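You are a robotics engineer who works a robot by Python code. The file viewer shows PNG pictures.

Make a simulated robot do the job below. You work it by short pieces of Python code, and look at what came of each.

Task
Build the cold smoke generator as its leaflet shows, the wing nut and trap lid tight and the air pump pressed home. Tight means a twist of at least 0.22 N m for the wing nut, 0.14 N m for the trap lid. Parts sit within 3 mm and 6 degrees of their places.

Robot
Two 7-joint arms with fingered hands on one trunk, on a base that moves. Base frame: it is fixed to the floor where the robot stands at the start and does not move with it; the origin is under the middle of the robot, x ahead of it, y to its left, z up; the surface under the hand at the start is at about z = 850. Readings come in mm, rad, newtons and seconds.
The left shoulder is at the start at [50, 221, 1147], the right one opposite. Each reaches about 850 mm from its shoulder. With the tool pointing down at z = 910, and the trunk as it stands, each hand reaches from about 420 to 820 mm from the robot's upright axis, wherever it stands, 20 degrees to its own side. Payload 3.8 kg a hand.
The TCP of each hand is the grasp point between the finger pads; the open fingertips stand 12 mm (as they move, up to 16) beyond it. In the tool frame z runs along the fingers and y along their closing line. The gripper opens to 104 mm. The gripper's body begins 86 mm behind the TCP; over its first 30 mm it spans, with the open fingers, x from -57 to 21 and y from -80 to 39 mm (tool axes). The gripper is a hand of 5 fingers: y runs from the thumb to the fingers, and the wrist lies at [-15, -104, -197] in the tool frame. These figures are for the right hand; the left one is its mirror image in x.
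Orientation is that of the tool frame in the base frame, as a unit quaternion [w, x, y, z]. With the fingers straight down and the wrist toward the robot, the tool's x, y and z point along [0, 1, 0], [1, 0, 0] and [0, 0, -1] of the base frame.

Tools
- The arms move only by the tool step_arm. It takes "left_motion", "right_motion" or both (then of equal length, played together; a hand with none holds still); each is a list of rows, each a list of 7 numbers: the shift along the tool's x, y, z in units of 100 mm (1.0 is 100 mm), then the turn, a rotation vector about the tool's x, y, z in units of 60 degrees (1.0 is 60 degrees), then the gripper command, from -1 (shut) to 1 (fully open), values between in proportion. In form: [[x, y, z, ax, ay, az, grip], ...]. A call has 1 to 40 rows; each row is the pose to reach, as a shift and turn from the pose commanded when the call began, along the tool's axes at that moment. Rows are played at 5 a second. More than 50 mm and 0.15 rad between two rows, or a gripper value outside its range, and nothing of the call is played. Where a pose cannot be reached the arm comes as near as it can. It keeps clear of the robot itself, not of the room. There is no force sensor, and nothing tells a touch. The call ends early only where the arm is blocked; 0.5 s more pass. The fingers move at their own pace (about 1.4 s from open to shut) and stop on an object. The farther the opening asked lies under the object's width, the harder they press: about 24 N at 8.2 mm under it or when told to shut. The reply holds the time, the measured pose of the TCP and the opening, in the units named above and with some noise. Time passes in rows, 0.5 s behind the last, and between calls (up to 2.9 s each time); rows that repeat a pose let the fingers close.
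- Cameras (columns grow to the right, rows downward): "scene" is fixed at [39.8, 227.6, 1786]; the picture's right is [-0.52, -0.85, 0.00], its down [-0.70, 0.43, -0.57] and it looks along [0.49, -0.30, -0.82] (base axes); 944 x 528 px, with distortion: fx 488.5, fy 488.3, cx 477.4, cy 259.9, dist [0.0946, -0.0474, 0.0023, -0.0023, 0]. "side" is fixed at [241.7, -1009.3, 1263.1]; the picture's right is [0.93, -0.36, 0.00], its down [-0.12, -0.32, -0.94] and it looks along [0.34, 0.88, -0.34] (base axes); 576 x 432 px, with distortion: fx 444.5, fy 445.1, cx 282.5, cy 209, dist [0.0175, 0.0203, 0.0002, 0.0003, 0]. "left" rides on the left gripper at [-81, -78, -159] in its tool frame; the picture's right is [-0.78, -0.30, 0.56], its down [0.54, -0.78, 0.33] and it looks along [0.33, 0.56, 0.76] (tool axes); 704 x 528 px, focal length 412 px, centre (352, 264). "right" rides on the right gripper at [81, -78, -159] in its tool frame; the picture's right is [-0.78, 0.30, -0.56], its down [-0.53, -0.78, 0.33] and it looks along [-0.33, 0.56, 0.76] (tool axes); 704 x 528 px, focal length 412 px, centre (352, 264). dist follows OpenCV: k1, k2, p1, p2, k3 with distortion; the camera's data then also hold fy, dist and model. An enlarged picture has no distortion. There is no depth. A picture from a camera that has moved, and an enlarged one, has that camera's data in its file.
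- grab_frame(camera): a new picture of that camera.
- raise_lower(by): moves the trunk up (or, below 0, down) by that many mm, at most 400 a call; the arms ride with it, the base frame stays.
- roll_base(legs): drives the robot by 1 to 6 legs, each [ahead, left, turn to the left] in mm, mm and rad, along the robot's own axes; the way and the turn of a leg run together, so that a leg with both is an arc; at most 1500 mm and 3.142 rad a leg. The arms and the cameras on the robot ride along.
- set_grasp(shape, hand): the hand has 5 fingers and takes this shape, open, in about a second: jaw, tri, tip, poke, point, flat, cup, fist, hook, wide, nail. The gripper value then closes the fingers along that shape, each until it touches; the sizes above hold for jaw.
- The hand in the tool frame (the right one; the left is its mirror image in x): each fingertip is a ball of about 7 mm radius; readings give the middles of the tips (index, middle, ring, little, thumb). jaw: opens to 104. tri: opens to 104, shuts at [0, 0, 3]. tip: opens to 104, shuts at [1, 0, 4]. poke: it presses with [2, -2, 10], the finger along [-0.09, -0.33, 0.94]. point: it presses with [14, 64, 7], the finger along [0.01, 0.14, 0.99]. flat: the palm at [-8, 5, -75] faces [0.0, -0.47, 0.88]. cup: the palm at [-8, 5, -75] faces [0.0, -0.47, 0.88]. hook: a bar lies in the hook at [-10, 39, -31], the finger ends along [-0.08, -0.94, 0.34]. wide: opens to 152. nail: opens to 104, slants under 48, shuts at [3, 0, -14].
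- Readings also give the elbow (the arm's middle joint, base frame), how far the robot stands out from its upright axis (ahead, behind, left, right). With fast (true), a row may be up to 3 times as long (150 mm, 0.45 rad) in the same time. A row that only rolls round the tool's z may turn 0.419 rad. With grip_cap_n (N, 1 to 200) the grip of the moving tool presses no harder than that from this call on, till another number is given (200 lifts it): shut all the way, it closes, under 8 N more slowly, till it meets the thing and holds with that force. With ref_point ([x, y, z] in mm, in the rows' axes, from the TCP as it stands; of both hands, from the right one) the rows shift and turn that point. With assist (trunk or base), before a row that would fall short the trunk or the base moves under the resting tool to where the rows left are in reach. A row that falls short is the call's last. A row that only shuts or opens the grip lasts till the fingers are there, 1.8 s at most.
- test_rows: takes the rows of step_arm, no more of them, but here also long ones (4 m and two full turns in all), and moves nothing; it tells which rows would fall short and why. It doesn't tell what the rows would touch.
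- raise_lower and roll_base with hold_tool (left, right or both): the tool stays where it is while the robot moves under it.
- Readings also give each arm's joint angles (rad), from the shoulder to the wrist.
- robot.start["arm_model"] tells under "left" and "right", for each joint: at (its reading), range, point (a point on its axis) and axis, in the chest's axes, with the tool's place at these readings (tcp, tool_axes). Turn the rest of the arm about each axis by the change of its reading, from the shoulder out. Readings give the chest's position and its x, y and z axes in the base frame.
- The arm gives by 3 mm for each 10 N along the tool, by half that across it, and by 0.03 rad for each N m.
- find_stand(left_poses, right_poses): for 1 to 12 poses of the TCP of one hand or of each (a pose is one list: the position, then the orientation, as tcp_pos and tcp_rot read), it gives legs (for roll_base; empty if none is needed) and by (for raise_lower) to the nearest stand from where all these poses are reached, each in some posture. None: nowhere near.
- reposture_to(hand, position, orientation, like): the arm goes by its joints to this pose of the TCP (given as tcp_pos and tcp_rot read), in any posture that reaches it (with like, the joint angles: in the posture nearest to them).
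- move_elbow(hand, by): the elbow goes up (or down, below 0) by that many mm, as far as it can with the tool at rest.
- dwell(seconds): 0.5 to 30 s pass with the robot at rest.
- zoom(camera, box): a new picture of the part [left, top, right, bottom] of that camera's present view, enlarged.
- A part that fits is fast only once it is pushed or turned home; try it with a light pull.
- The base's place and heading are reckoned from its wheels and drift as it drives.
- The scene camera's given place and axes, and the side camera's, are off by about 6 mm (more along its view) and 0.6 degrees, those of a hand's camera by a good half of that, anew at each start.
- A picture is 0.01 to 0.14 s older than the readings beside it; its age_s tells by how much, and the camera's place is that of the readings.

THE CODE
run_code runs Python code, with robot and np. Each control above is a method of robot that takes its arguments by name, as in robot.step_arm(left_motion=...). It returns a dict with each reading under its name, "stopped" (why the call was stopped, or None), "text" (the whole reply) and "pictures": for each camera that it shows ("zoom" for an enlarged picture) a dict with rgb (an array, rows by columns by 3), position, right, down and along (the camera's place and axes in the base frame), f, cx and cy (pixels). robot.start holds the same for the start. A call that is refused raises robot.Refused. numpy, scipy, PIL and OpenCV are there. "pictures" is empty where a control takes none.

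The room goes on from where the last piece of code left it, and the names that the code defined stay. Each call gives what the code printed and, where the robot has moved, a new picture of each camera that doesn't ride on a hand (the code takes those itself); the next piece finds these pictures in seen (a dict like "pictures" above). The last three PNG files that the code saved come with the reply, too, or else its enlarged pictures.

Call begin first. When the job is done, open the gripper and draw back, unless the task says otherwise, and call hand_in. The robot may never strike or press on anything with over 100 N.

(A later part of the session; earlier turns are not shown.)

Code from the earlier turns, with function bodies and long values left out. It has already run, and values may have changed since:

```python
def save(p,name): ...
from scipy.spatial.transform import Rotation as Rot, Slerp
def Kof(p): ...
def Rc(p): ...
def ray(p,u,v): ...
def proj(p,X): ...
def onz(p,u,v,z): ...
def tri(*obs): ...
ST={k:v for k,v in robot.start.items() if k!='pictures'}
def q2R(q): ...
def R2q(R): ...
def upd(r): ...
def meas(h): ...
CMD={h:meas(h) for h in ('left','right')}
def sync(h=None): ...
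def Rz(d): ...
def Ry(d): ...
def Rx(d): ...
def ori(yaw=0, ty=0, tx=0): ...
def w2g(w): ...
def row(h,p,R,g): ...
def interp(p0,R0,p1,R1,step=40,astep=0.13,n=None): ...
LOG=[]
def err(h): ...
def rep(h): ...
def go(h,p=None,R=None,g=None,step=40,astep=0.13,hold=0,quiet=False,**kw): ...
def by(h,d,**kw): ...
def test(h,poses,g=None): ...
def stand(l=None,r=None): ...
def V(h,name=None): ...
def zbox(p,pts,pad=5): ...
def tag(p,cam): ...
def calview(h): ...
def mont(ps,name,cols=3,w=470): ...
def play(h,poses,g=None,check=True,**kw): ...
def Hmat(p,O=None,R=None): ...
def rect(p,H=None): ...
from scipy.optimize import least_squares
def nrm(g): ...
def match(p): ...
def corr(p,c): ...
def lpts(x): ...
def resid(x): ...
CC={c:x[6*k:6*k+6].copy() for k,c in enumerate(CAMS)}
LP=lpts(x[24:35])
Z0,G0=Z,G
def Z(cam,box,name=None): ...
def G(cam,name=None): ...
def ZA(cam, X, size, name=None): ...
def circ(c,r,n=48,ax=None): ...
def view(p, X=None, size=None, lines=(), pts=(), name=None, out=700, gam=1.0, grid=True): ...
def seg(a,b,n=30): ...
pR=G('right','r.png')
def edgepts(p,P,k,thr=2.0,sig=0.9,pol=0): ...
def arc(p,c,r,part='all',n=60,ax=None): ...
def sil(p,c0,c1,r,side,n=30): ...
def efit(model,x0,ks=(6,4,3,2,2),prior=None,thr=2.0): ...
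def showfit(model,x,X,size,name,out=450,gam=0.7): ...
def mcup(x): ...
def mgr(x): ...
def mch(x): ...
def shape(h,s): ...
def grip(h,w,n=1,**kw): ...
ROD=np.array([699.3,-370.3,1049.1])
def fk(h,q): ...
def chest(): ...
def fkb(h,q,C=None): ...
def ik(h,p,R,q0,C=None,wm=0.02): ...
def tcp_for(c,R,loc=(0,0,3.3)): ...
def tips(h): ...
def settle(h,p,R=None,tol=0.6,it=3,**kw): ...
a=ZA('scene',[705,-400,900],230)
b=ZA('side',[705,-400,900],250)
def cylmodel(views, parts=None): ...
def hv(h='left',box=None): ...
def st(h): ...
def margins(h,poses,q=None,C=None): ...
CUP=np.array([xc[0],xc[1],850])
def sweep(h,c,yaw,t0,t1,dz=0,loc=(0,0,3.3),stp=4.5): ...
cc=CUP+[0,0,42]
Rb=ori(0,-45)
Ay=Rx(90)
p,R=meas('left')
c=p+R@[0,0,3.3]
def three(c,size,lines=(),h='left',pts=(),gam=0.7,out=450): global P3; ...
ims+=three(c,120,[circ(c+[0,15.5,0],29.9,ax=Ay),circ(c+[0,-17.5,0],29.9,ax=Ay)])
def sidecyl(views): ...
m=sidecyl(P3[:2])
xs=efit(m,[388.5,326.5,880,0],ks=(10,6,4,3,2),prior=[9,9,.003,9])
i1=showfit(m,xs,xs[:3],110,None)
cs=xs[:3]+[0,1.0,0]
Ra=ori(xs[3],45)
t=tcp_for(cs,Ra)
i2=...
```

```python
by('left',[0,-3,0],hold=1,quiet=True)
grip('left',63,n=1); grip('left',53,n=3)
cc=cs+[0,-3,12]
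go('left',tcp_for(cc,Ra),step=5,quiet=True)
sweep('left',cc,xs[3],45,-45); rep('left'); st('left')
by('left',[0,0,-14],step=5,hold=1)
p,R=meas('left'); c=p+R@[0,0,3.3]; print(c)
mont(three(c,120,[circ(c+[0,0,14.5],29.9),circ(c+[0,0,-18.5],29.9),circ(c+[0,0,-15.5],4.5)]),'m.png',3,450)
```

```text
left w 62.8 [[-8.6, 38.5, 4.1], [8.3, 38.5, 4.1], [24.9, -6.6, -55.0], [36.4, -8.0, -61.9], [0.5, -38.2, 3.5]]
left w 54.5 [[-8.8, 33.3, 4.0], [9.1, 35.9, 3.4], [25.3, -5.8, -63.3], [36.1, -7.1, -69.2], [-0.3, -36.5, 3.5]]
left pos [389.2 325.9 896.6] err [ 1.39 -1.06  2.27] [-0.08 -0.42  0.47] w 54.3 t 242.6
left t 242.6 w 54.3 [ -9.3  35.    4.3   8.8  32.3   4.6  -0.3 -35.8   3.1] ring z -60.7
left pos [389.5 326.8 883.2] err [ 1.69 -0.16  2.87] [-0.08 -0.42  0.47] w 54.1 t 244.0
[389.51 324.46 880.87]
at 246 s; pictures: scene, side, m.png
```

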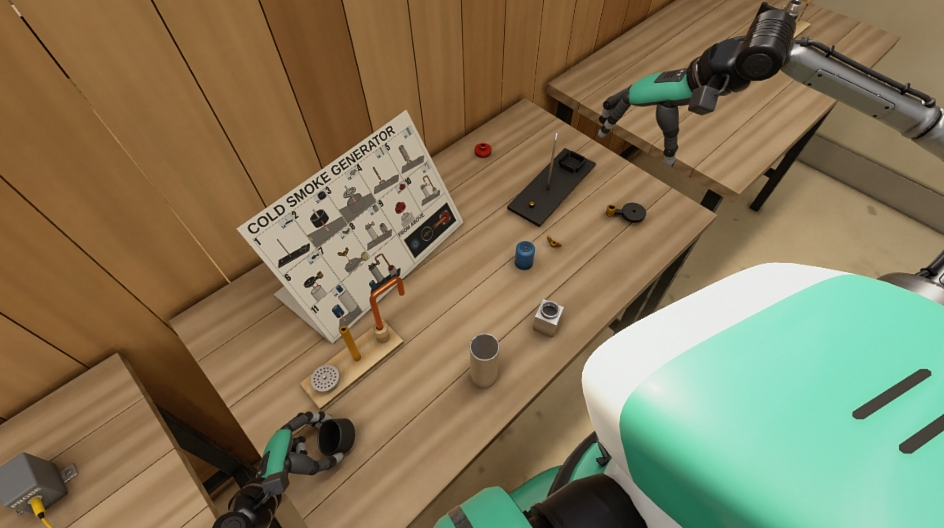

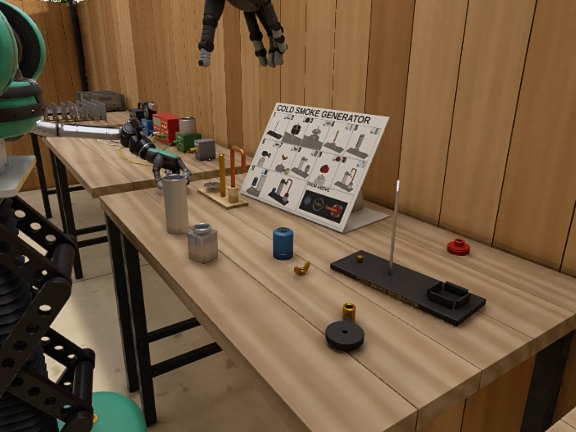

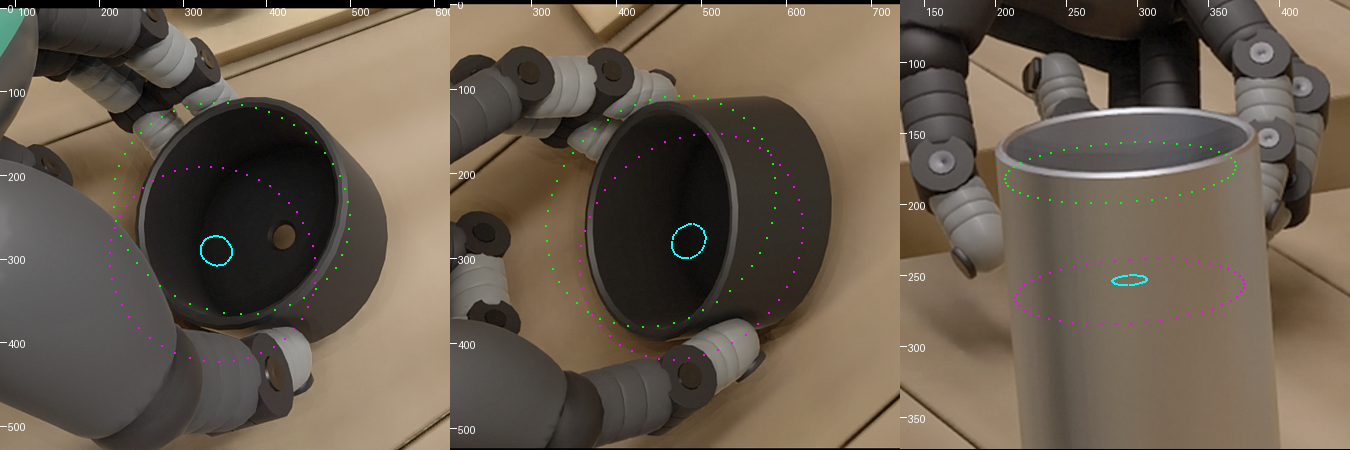

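```python
rimh=[(330,215)]
def uvm(k,x,y,c,size,out=450):
    # montage tile pixel -> zoom picture pixel
    p=P3[k]; uv=proj(p,c); hh=size*p['f']/((np.array(c)-p['position'])@p['along'])/2
    x0,y0,x1,y1=[int(round(a)) for a in (uv[0]-hh,uv[1]-hh,uv[0]+hh,uv[1]+hh)]; s=out/(x1-x0)
    return p,((x%out)+0.5)/s-0.5+x0,((y%out)+0.5)/s-0.5+y0
t=tri(uvm(0,242,213,c,120),uvm(1,662,226,c,120)); print(t)
def cupm(views):
    def m(x):
        A=Rot.from_rotvec(np.radians([x[3],x[4],0])).as_matrix(); c=np.array(x[:3]); c0=c-A[:,2]*33;o=[]
        for p in views: o+=[(p,arc(p,c,29.9,'back',ax=A,n=30)),(p,arc(p,c0,29.9,'front',ax=A,n=30)),(p,sil(p,c0,c,29.9,1,10)),(p,sil(p,c0,c,29.9,-1,10)),(p,arc(p,c,27.3,'front',ax=A,n=20))]
        return o
    return m
m=cupm(P3[:2]); xs=efit(m,[*t[0],-35,0],ks=(25,16,10,6,4,3,2)); showfit(m,xs,c,120,'m.png');print(tips('left'))
```

```text
(array([383.27, 325.39, 899.62]), array([0.4, 0.4]))
fit [387.19 325.6  895.77 -38.16   2.55] med res 0.39 n 145
[[424.44 317.08 887.01]
 [421.88 329.66 873.96]
 [383.41 388.44 907.33]
 [382.97 400.32 904.34]
 [354.61 323.65 880.97]]
at 246 s; pictures: m.png
```

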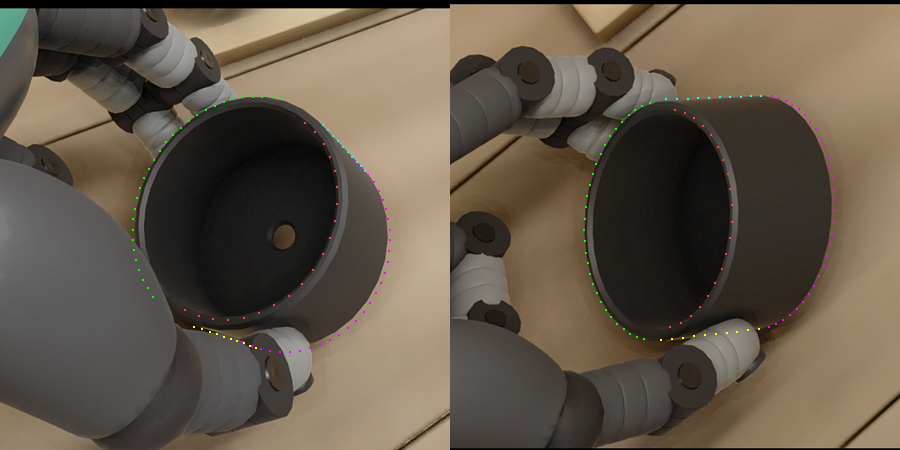

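```python
def pivot(h,pt,axis,deg,stp=4):
    p0,R0=CMD[h]; n=int(np.ceil(abs(deg)/stp)); ps=[]
    for a in np.linspace(0,deg,n+1)[1:]:
        Q=Rot.from_rotvec(np.array(axis,float)*np.radians(a)).as_matrix(); ps.append((pt+Q@(p0-pt),Q@R0))
    return ps
ps=pivot('left',np.array([387,329,849.]),[1,0,0],37); play('left',ps+[ps[-1]]); rep('left')
c=np.array([387,299,866.])
ims=three(c,120,[circ(c+[0,0,17],29.9),circ(c+[0,0,-16],29.9)])
grip('left',60,n=2); grip('left',80,n=2)
by('left',[0,0,45],step=15,hold=1)
ims+=three(c,120,[circ(c+[0,0,17],29.9),circ(c+[0,0,-16],29.9)])
mont(ims,'m.png',3,450)
```

```text
left pos [388.6 307.7 874.5] err [ 0.79 -0.81  1.7 ] [-0.03 -0.15  0.33] w 54.3 t 250.4
left w 60.4 [[-9.1, 37.6, 4.7], [9.1, 35.8, 3.4], [24.7, -6.9, -56.1], [37.0, -7.8, -61.6], [0.1, -38.8, 2.9]]
left w 81.2 [[-7.8, 47.1, 3.8], [9.5, 46.8, 4.2], [24.7, -6.9, -56.1], [37.0, -7.8, -61.6], [0.9, -47.9, 3.6]]
left pos [388.6 307.7 918.3] err [ 0.79 -0.81  0.5 ] [-0.19 -0.16  0.25] w 81.2 t 256.5
at 258 s; pictures: scene, side, m.png
```

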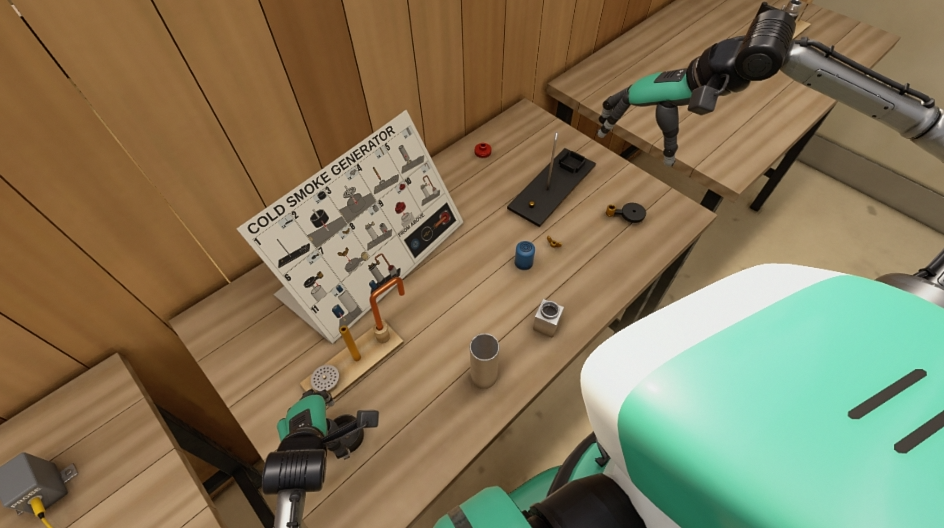

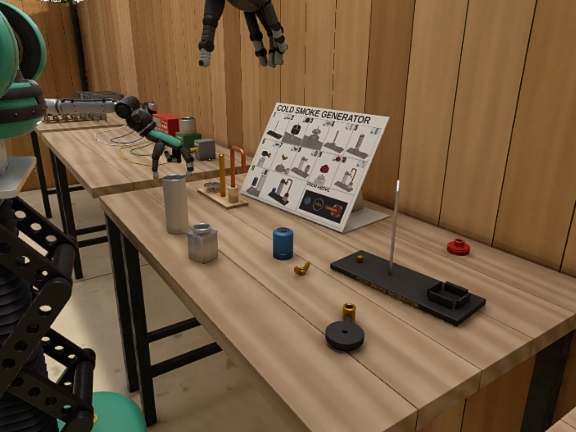

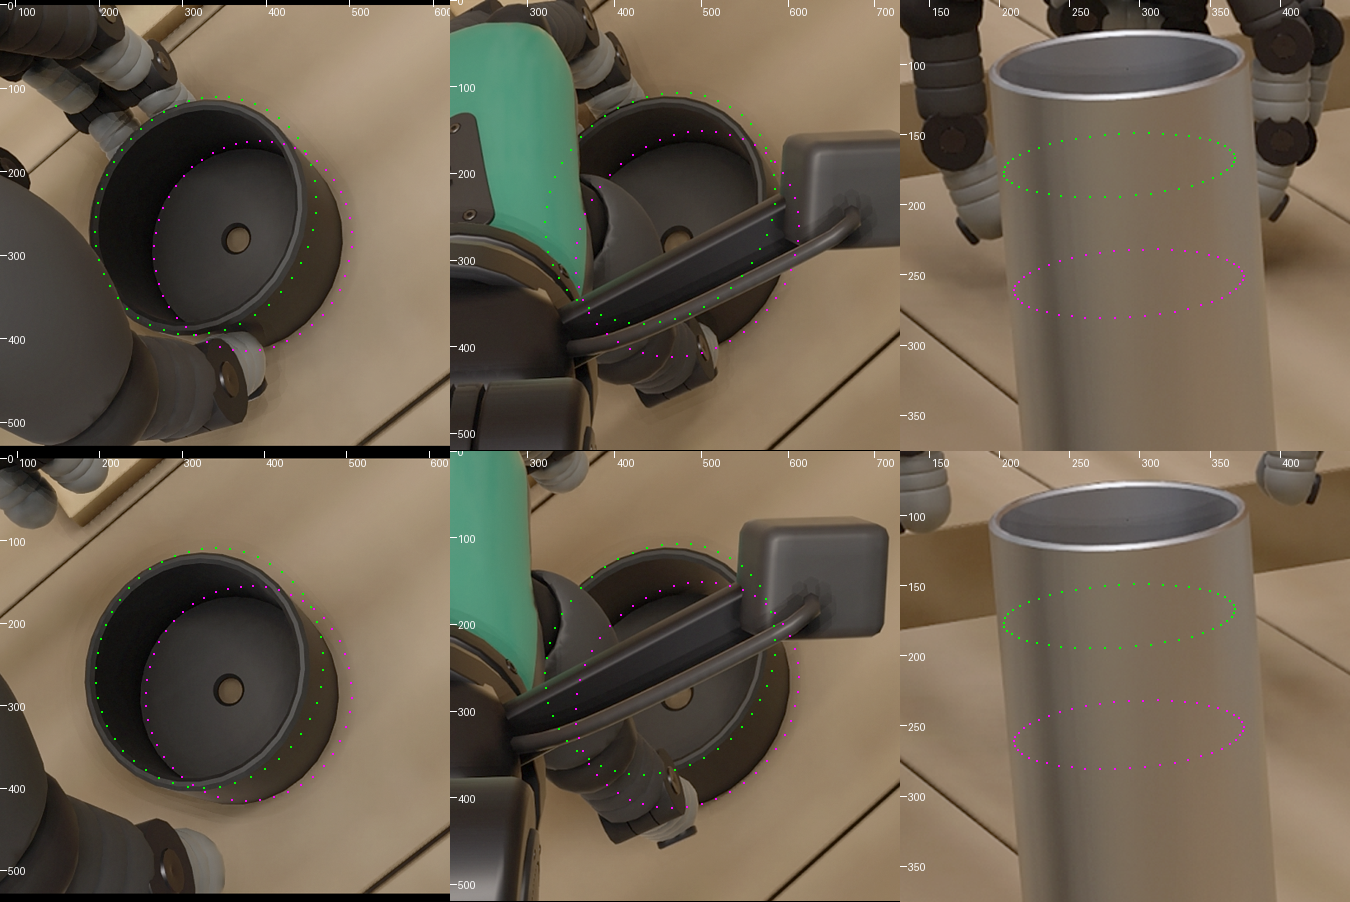

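```python
m=cylmodel(P3[:1]); xc=efit(m,[385,302,883,29.9,33],ks=(12,8,4,3,2),prior=[9,9,.003,.003,.003]); CUP=np.array([xc[0],xc[1],850])
Rg=ori(0,-25)
go('left',tcp_for(CUP+[0,0,60],Rg),Rg,quiet=True)
t=tcp_for(CUP+[0,0,17],Rg); go('left',t,step=10,hold=1); settle('left',t)
grip('left',63,n=1); grip('left',53,n=3)
ims=[hv()]
by('left',[0,0,10],step=4,hold=1); st('left'); ims.append(hv())
upd(robot.dwell(seconds=10)); st('left'); ims.append(hv())
p0,R0=CMD['left']
play('left',[(p0+np.array(d),R0) for d in ([0,-15,0],[0,-30,0],[0,-15,0],[0,0,0],[-15,0,0],[0,0,0],[0,0,20],[0,0,0],[0,0,0])]); st('left'); ims.append(hv())
upd(robot.dwell(seconds=15)); st('left'); ims.append(hv())
mont(ims,'m.png',3,470)
```

```text
fit [387.76 302.48 883.    29.9   33.  ] med res 0.26 n 153
left pos [387.5 303.7 869.5] err [-0.26 -0.18 -0.49] [ 0.17 -0.14  0.11] w 81.0 t 263.4
left settled [387.5 303.7 869.5] off [-0.26 -0.18 -0.49] rot [ 0.17 -0.14  0.11]
left w 63.9 [[-9.2, 39.3, 4.7], [8.2, 39.3, 3.9], [24.7, -6.9, -56.1], [37.0, -7.8, -61.6], [0.1, -39.5, 3.6]]
left w 54.4 [[-7.4, 34.0, 4.1], [8.9, 32.6, 4.3], [25.4, -5.8, -61.4], [36.4, -6.3, -67.1], [0.2, -36.3, 3.2]]
left pos [388.2 303.  880.2] err [ 0.44 -0.88  0.21] [ 0.17 -0.14  0.11] w 54.3 t 268.8
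left t 268.8 w 54.3 [ -8.6  34.3   5.1   8.9  32.6   4.3   0.2 -36.3   3.2] ring z -61.3
left t 279.4 w 54.3 [ -8.6  34.3   5.1   8.9  32.6   4.3   0.2 -36.3   3.2] ring z -62.1
left t 282.5 w 54.3 [ -8.6  34.3   5.1   8.9  32.6   4.3   0.2 -36.3   3.2] ring z -62.1
left t 298.1 w 54.3 [ -8.6  34.3   5.1   8.9  32.6   4.3   0.2 -36.3   3.2] ring z -62.1
at 299 s; pictures: scene, side, m.png
```

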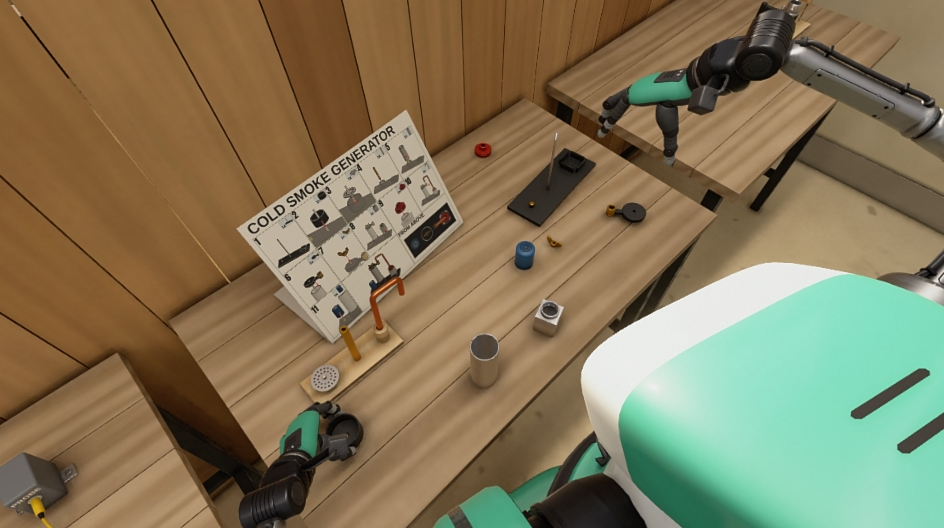

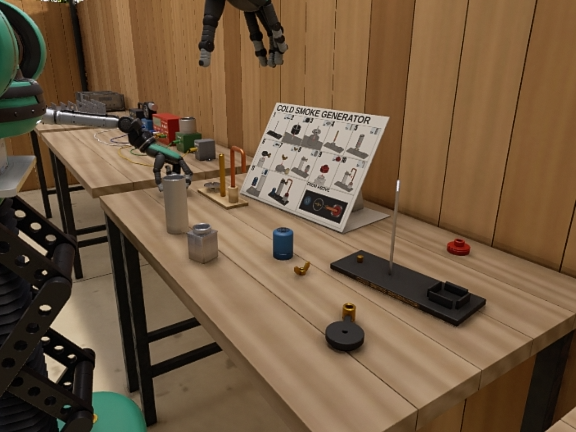

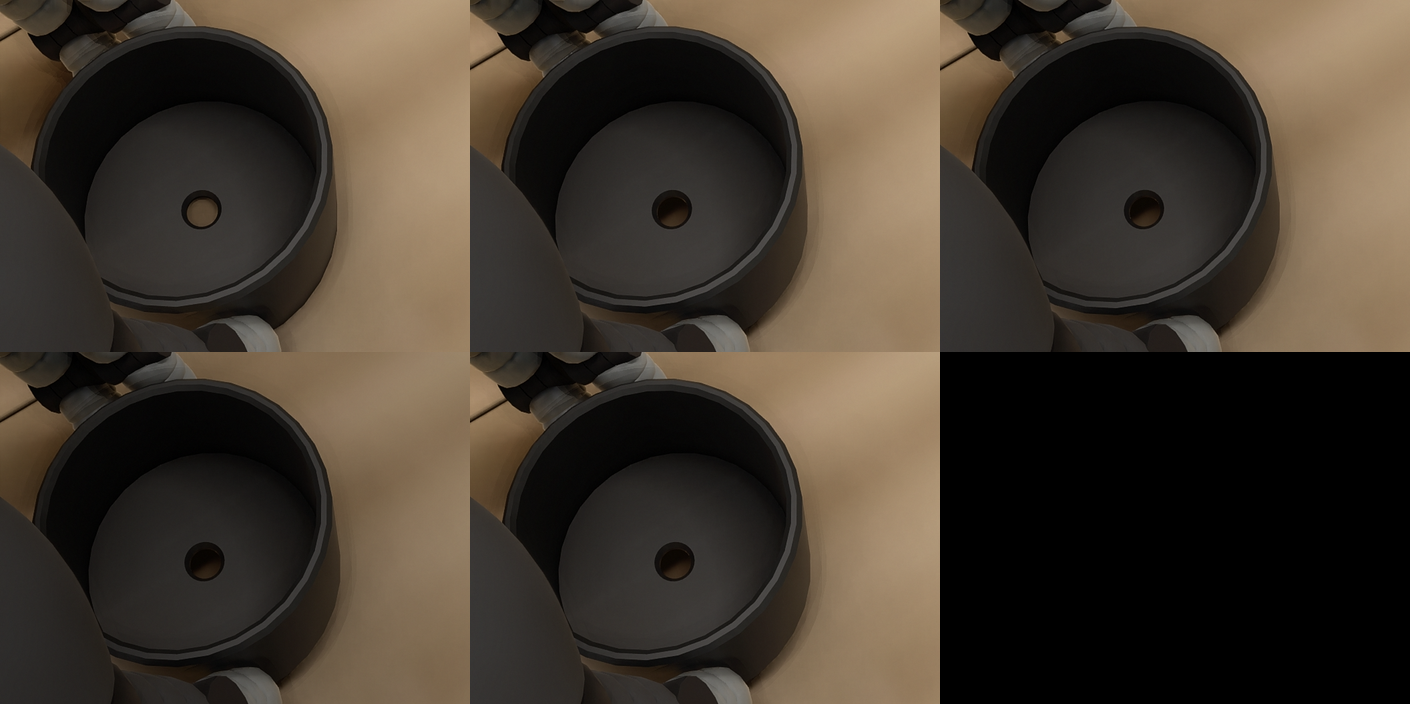

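```python
def smooth(p0,R0,p1,R1,step=30,astep=0.09):
    rv=Rot.from_matrix(R0.T@R1).as_rotvec()
    n=max(2,int(np.ceil(1.57*max(np.linalg.norm(p1-p0)/step,np.linalg.norm(rv)/astep))))
    return [(p0+(p1-p0)*t,R0@Rot.from_rotvec(rv*t).as_matrix()) for t in 0.5-0.5*np.cos(np.pi*np.arange(1,n+1)/n)]
def sgo(h,p=None,R=None,g=None,step=30,astep=0.09,hold=1,quiet=False,**kw):
    p0,R0=CMD[h]; p=p0 if p is None else np.array(p,float); R=R0 if R is None else R
    ok=play(h,smooth(p0,R0,p,R,step,astep)+[(p,R)]*hold,g,**kw)
    if not quiet: rep(h)
    return ok
def sby(h,d,**kw): return sgo(h,CMD[h][0]+np.array(d,float),**kw)
c0,Rc0=chest()
for yaw in (10,30):
    R=ori(yaw,-25); print(margins('left',[([*ROD[:2],z],R) for z in (1100,1000,880)],C=(c0+[60,-380,0],Rc0)))
sgo('left',[420,270,1100],step=25); st('left')
save(hv(),'l.png')
```

```text
[(0, 0.84), (0, 0.8), (0, 0.69)]
[(0, 0.7), (0, 0.72), (0, 0.61)]
left pos [ 419.   269.3 1101.1] err [-1.  -0.7  1.1] [ 0.35 -0.12  0.19] w 54.3 t 304.2
left t 304.2 w 54.3 [ -8.6  34.3   5.1   8.9  32.6   4.3   0.2 -36.3   3.2] ring z -62.1
at 305 s; pictures: scene, side, l.png
```

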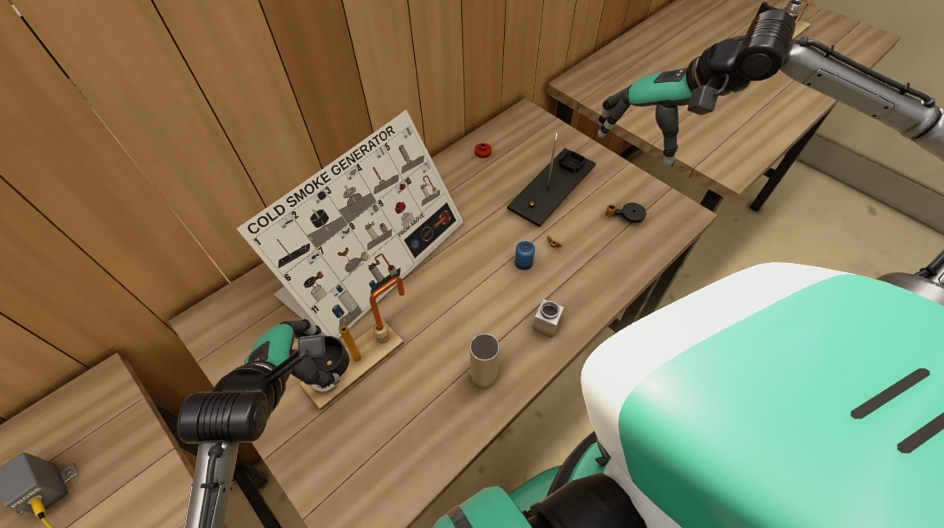

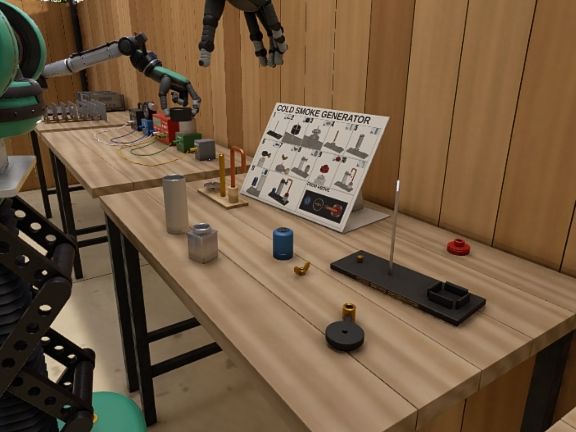

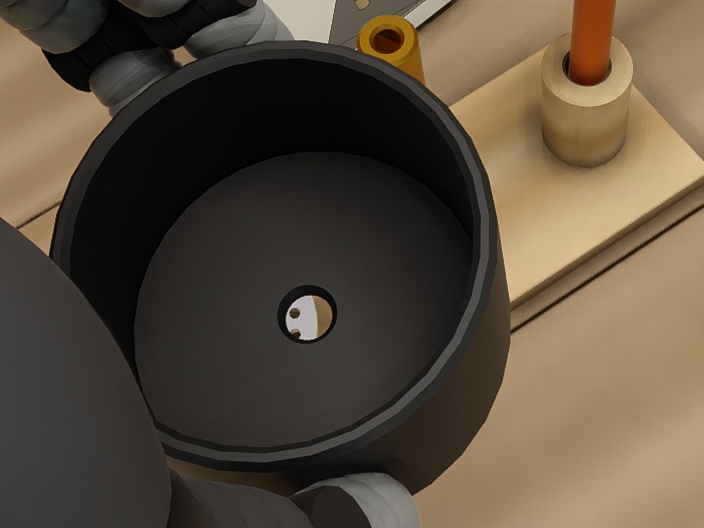

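```python
TW={'Q':np.eye(3),'d':np.zeros(3)}
def meas(h): return TW['Q']@np.array(ST[h+'_tcp_pos'],float)+TW['d'],TW['Q']@q2R(ST[h+'_tcp_rot'])
def chest(): return TW['Q']@np.array(ST['chest position'])+TW['d'],TW['Q']@np.array(ST['chest axes']).T
def xf(p,Q,d):
    q=dict(p); q['position']=Q@np.array(p['position'])+d
    for k in('right','down','along'): q[k]=Q@np.array(p[k])
    return q
def fix(p,cam):
    q=corr(p,CC[cam])
    if cam in('left','right'): q=xf(q,TW['Q'],TW['d'])
    q['cam']=cam; q['raw']=p
    if cam in('left','right'): q['tcp']=meas(cam)
    return q
def Z(cam,box,name=None): return fix(Z0(cam,box,name),cam)
def G(cam,name=None): return fix(G0(cam,name),cam)
def applyT(Q,d):
    TW['d']=Q@TW['d']+d; TW['Q']=Q@TW['Q']
    for h in CMD: CMD[h]=(Q@CMD[h][0]+d,Q@CMD[h][1])
def basepose():
    b=ST['robot x, y, heading']; p=TW['Q']@np.array([b[0],b[1],0])+TW['d']; return p[0],p[1],b[2]+np.arctan2(TW['Q'][1,0],TW['Q'][0,0])
def drive(x,y,th=0.0):
    bx,by_,bt=basepose(); d=Rz(-np.degrees(bt))@np.array([x-bx,y-by_,0])
    r=upd(robot.roll_base(legs=[[float(d[0]),float(d[1]),float(th-bt)]])); LOG.append(r['text']); sync()
    extra=[l for l in r['text'].split('\n') if not l.startswith(('clock','left_','right_','trunk travel','robot x','stands out','chest ','left joints allow','right joints allow'))]
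    print('base',np.array(basepose()),r['stopped'],extra)
def locleaf(h,apply=True):
    p=G(h); z=Z(h,zbox(p,LP)); m=match(z); js=list(m); uv=np.array([m[j] for j in js]); c=LP.mean(0)
    def T(x): Q=Rz(x[3]); return Q,c-Q@c+x[:3]
    s=least_squares(lambda x:np.r_[(proj(xf(z,*T(x)),LP[js])-uv).ravel(),x[2]*3],np.zeros(4),loss='soft_l1')
    print('loc',h,len(js),s.x,'rms',np.sqrt(np.mean(s.fun**2)).round(2))
    if apply: applyT(*T(s.x))
    return z
drive(60,-380); st('left'); rep('left')
G('left','l.png'); G('right','r.png')
```

```text
base [  62.2  -388.      0.01] None []
left t 310.1 w 54.3 [ -8.6  34.3   5.1   8.9  32.6   4.3   0.2 -36.3   3.2] ring z -62.1
left pos [ 480.4 -115.  1100.9] err [0. 0. 0.] [0. 0. 0.] w 54.3 t 310.1
at 311 s; pictures: scene, side, l.png, r.png
```

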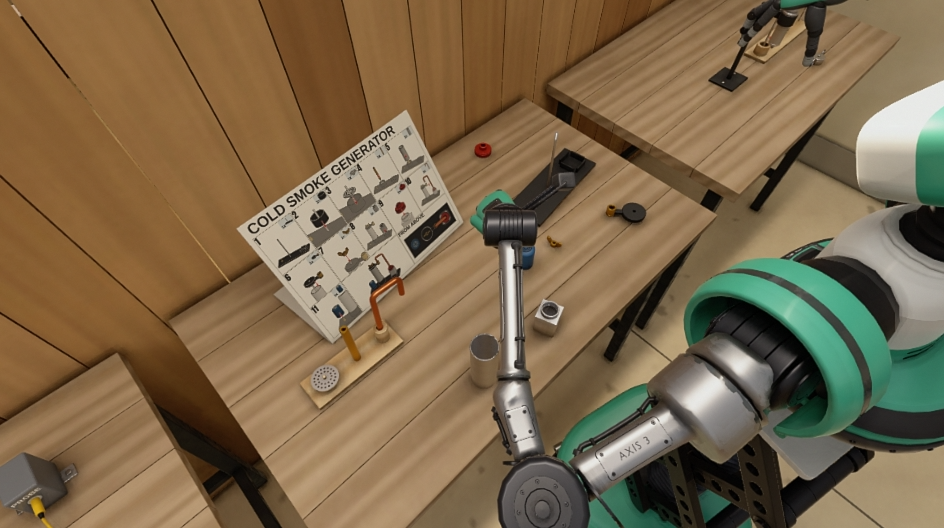

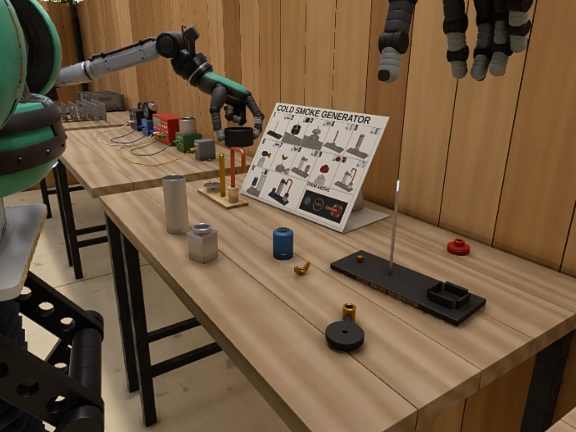

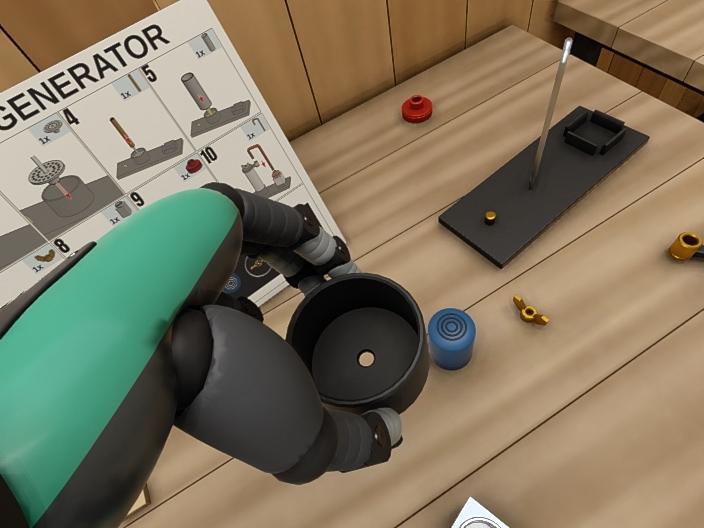

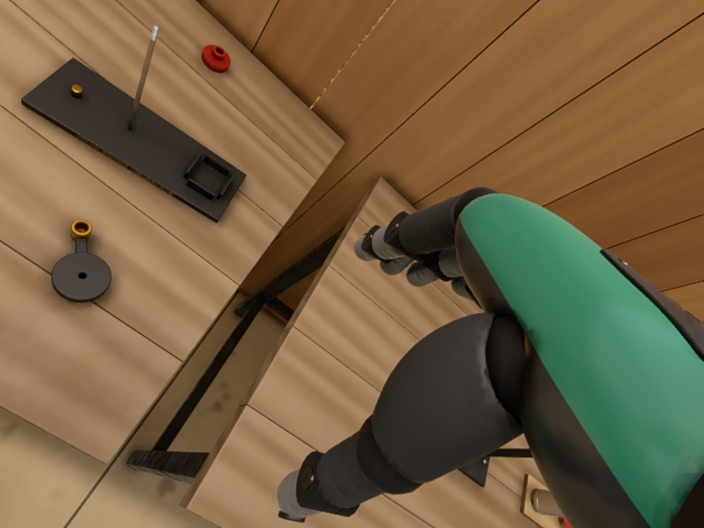

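```python
def platecurves(p,x,rod=True,nip=True,sides=(0,1,2,3)):
    # x: rodx,rody,theta,u0,u1,halfw,ztop,nipu,nipz,nipr,rodr
    c=np.array([x[0],x[1],0]);A=Rz(x[2]);u,v=A[:,0],A[:,1];o=[]
    C=[c+u*x[3]+v*x[5],c+u*x[4]+v*x[5],c+u*x[4]-v*x[5],c+u*x[3]-v*x[5]];N=[v,u,-v,-u]
    for i in sides:
        a,b=C[i],C[(i+1)%4]; z=850 if N[i]@(p['position']-a)>0 else x[6]
        o.append((p,seg(a+(b-a)*.08+[0,0,z],b-(b-a)*.08+[0,0,z],24)))
    if rod: o+=[(p,sil(p,c+[0,0,985],c+[0,0,1043],x[10],s,16)) for s in(1,-1)]
    if nip: o+=[(p,arc(p,c+u*x[7]+[0,0,x[8]],x[9],'back',n=16))]
    return o
zs=ZA('scene',[705,-400,930],260); zd=ZA('side',[705,-400,930],280)
m=lambda x:sum([platecurves(p,x) for p in (a,b,zd,pR)],[])
x0=[699.3,-370.3,-68.3,-107,163,49.3,862,-72,875.5,5.5,3]
PL=efit(m,x0,ks=(4,3,2,2)); showfit(m,PL,[705,-400,930],330,'z1.png',out=380)
def locplate(hs=('left','right'),ks=(24,14,8,4,3,2),apply=True,name='m.png',**kw):
    ps=[ZA(h,[705,-400,930],330) for h in hs]; c=np.array([PL[0],PL[1],0])
    def T(x): Q=Rz(x[3]); return Q,c-Q@c+x[:3]
    def m(x):
        Q,d=T(x); return [(p,(P-d)@Q) for p0 in ps for p,P in platecurves(p0,PL,**kw)]
    x=efit(m,np.zeros(4),ks=ks,prior=[30,30,.3,3]); showfit(m,x,[705,-400,930],330,name,out=520)
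    if apply: applyT(*T(x))
    return x
z=locleaf('left')
locplate(('left',),apply=False,name='z2.png');locplate(('right',),apply=False,name='z3.png')
```

```text
fit [ 698.88 -370.32  -68.65 -107.84  162.92   50.    862.61  -72.21  876.26    5.38    2.95] med res 0.23 n 550
loc left 44 [-1.47  0.65  0.77  0.29] rms 0.27
fit [-4.5   2.75  4.83 -0.2 ] med res 0.2 n 132
fit [-2.83 -1.54  1.22 -0.21] med res 0.22 n 147
at 320 s; pictures: z1.png, z2.png, z3.png
```

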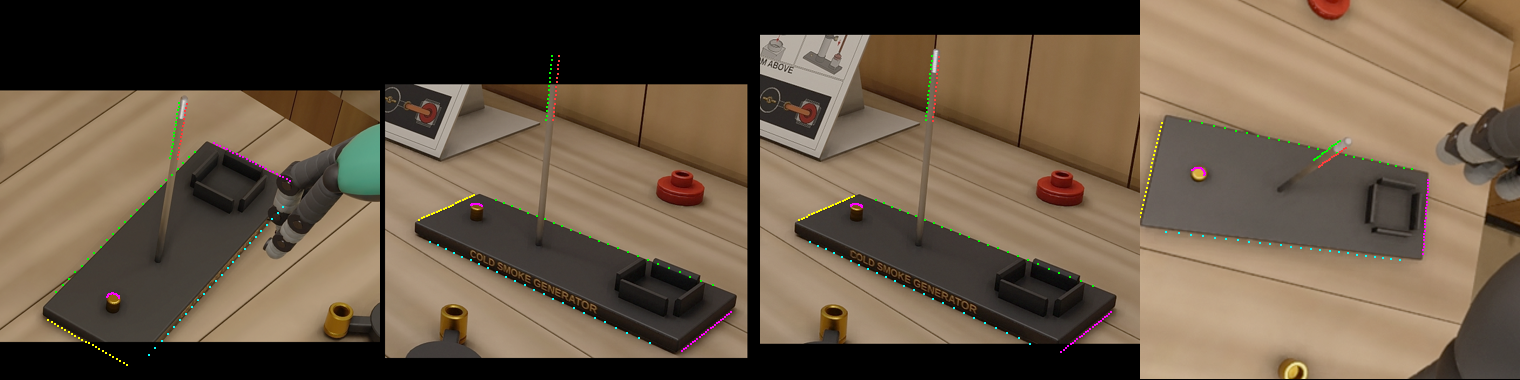

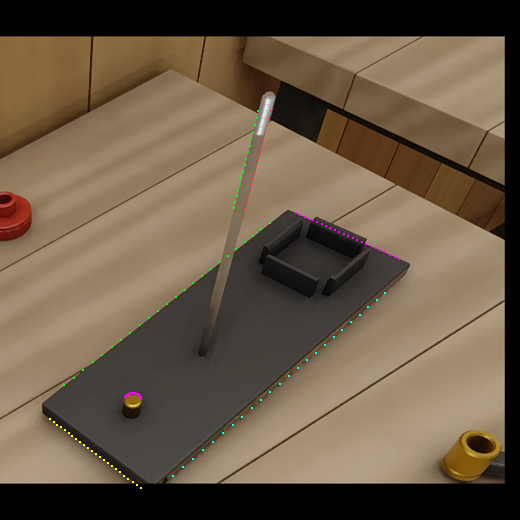

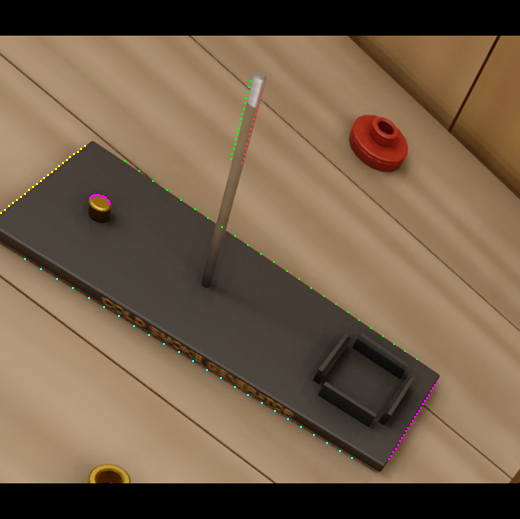

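```python
ROD=np.array([699.0,-370.3,1049.0])
Rp=ori(30,-25)
t=tcp_for([ROD[0],ROD[1],1092],Rp); sgo('left',t,Rp); settle('left',t); st('left')
c=np.array([ROD[0],ROD[1],1075.])
ims=three(c,120,[circ(c+[0,0,33],29.9),circ(c,29.9),circ(c+[0,0,3],4.5),circ(ROD,3)])
mont(ims,'m.png',3,500)
```

```text
left pos [ 700.11 -369.19 1094.97] err [ 1.81 -0.09 -0.02] [-0.38 -0.18 -0.16] w 53.9 t 326.4
left settled [ 697.61 -369.4  1094.27] off [-0.69 -0.31 -0.72] rot [-0.38 -0.18 -0.16]
left t 329.2 w 53.9 [ -8.6  34.3   5.1   7.   33.2   4.    0.2 -36.3   3.2] ring z -60.8
at 331 s; pictures: scene, side, m.png
```

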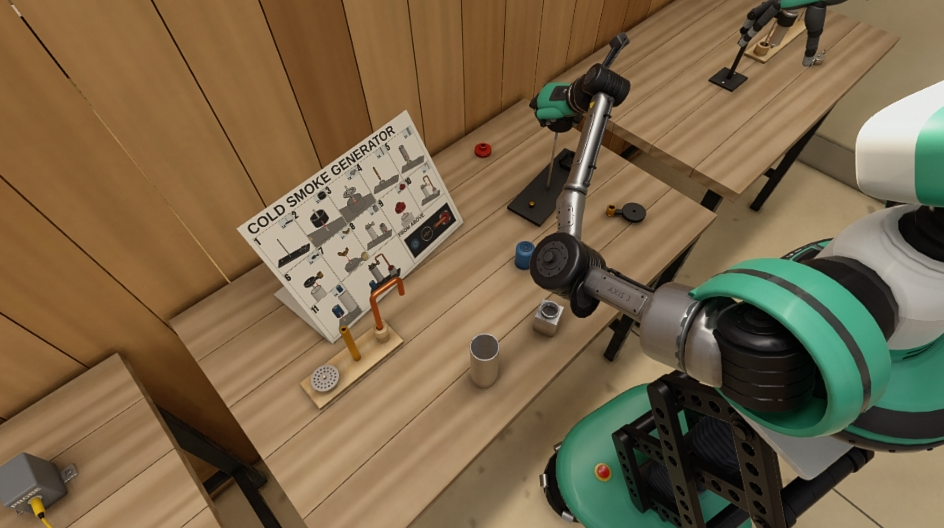

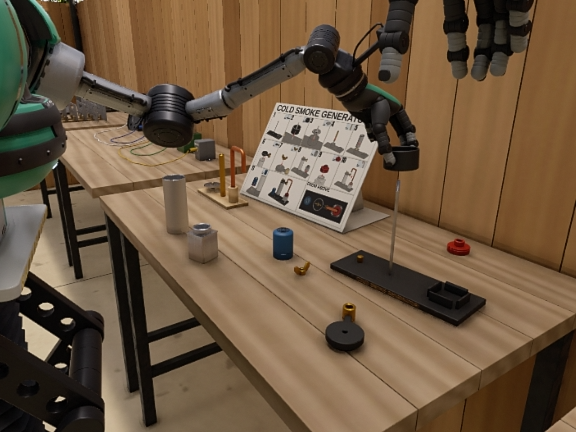

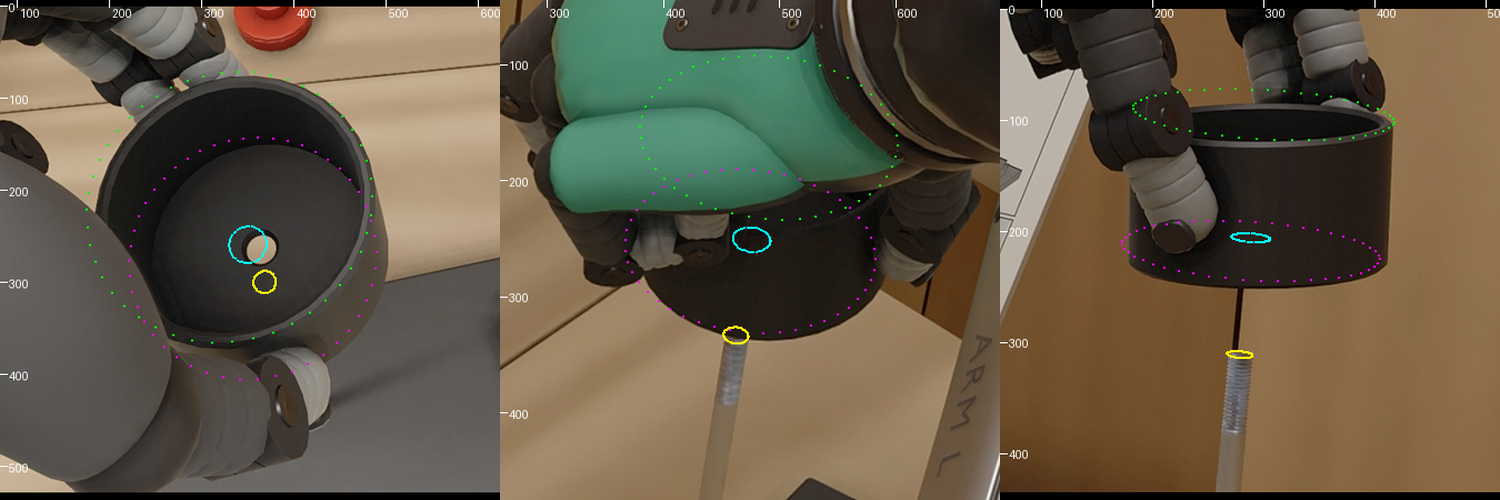

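```python
print(ST['left_elbow'])
r=upd(robot.move_elbow(hand='left',by=120)); print(ST['left_elbow'],r['stopped']); rep('left')
def cupm2(ph,ps,pd,pr=None):
    def m(x):
        A=Rot.from_rotvec(np.radians([x[3],x[4],0])).as_matrix(); c0=np.array(x[:3]); c=c0+A[:,2]*33;o=[]
        o+=[(ph,arc(ph,c,29.9,(60,200),ax=A,n=20)),(ph,arc(ph,c0,29.9,(20,70),ax=A,n=10)),(ph,arc(ph,c0+A[:,2]*3,4.3,'all',ax=A,n=20))]
        o+=[(ps,arc(ps,c0,29.9,(-50,60),ax=A,n=30))]
        o+=[(pd,arc(pd,c0,29.9,'front',ax=A,n=30)),(pd,sil(pd,c0,c,29.9,1,15)),(pd,arc(pd,c,29.9,(100,180),ax=A,n=15))]
        if pr is not None: o+=[(pr,arc(pr,c0,29.9,'front',ax=A,n=30)),(pr,sil(pr,c0,c,29.9,1,10))]
        return o
    return m
three(c,120); pr=ZA('right',c,120)
m=cupm2(*P3,pr); xs=efit(m,[701,-372,1074,-4,-3],ks=(14,10,6,4,3,2)); showfit(m,xs,c,120,'m.png',out=400)
```

```text
[344.3, -116.9, 1144.0]
[358.6, -74.5, 1262.6] None
left pos [ 697.71 -369.3  1094.47] err [-1.13 -1.65 -0.17] [-0.39 -0.15 -0.01] w 53.9 t 334.5
fit [ 700.15 -373.2  1073.28   -2.73   -3.28] med res 0.54 n 142
at 337 s; pictures: scene, side, m.png
```

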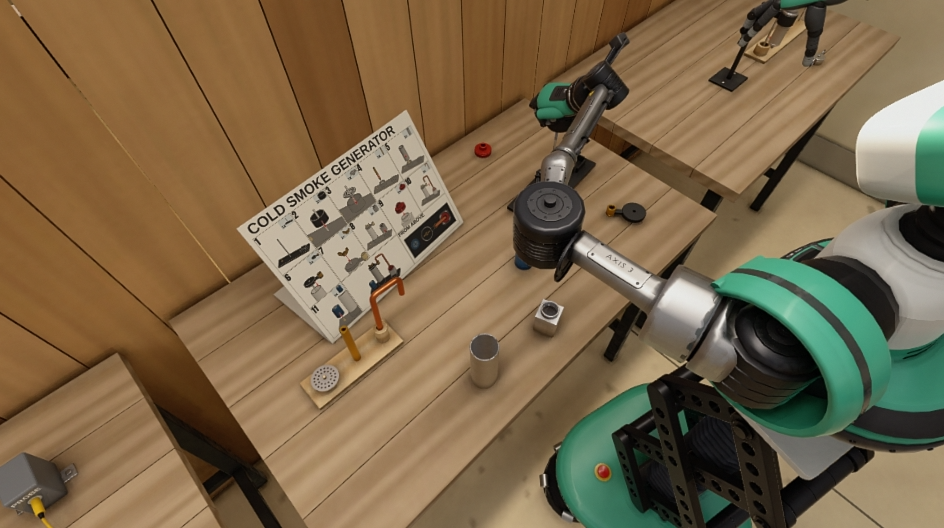

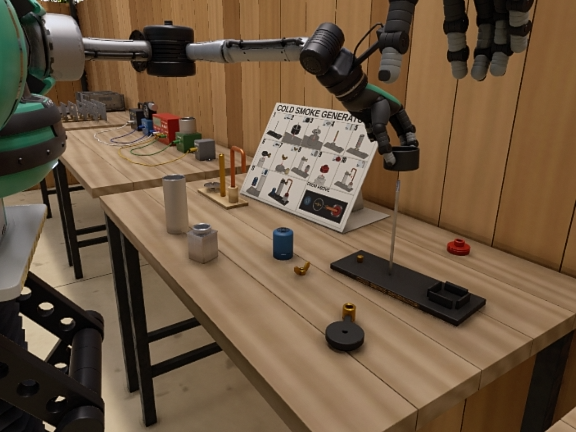

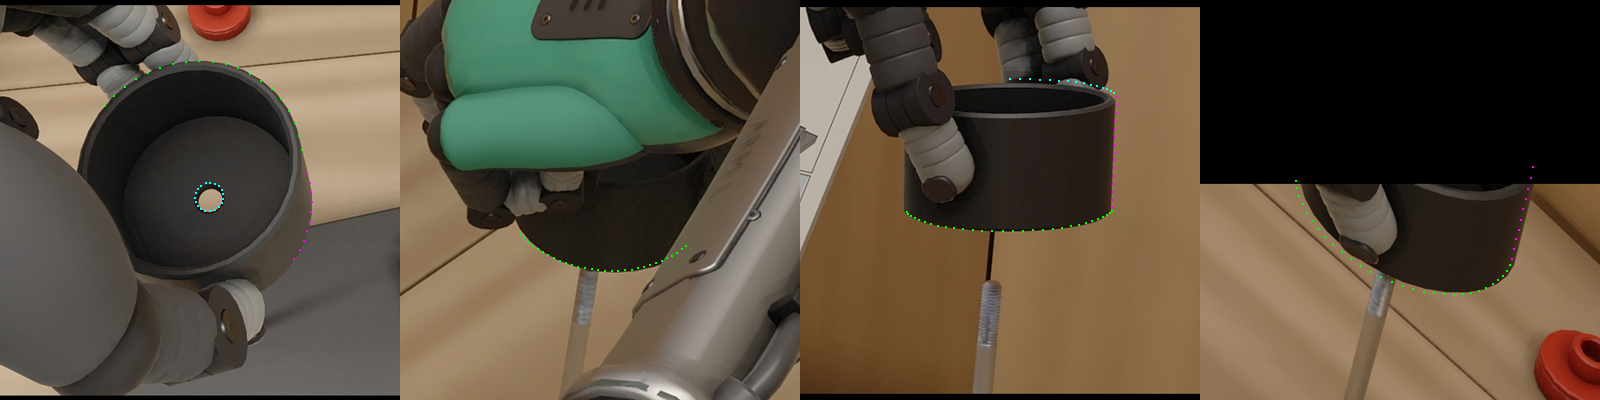

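```python
def moveobj(h,cur,tgt,rv=(0,0,0),step=8,fine=True,**kw):
    # move the held thing's point 'cur' to 'tgt', turning by rv (deg, base axes) about it
    Q=Rot.from_rotvec(np.radians(rv)).as_matrix(); pm,Rm=meas(h); p0,R0=CMD[h]
    want=np.array(tgt,float)+Q@(pm-np.array(cur,float))
    ok=sgo(h,p0+want-pm,Q@R0,step=step,quiet=True,**kw)
    if fine and ok: settle(h,want,tol=0.7,it=2)
    return ok
moveobj('left',xs[:3],[ROD[0],ROD[1],1053],[2.7,3.3,0])
c=np.array([ROD[0],ROD[1],1053.])
three(c+[0,0,10],100); pr=ZA('right',c,120)
m=cupm2(*P3,pr); xs=efit(m,[*c,0,0],ks=(8,6,4,3,2)); i1=showfit(m,xs,c,120,None,out=400)
ph=ZA('left',c,30)
mont(i1+[view(ph,c,26,[circ(ROD,2.3),circ(xs[:3],3.7)],out=400,gam=0.7)],'m.png',3,450)
```

```text
left settled [ 698.1  -367.2  1074.27] off [ 0.31  0.21 -0.19] rot [-0.28 -0.22 -0.1 ]
fit [ 699.31 -369.58 1051.74    0.24   -0.83] med res 0.5 n 99
at 346 s; pictures: scene, side, m.png
```

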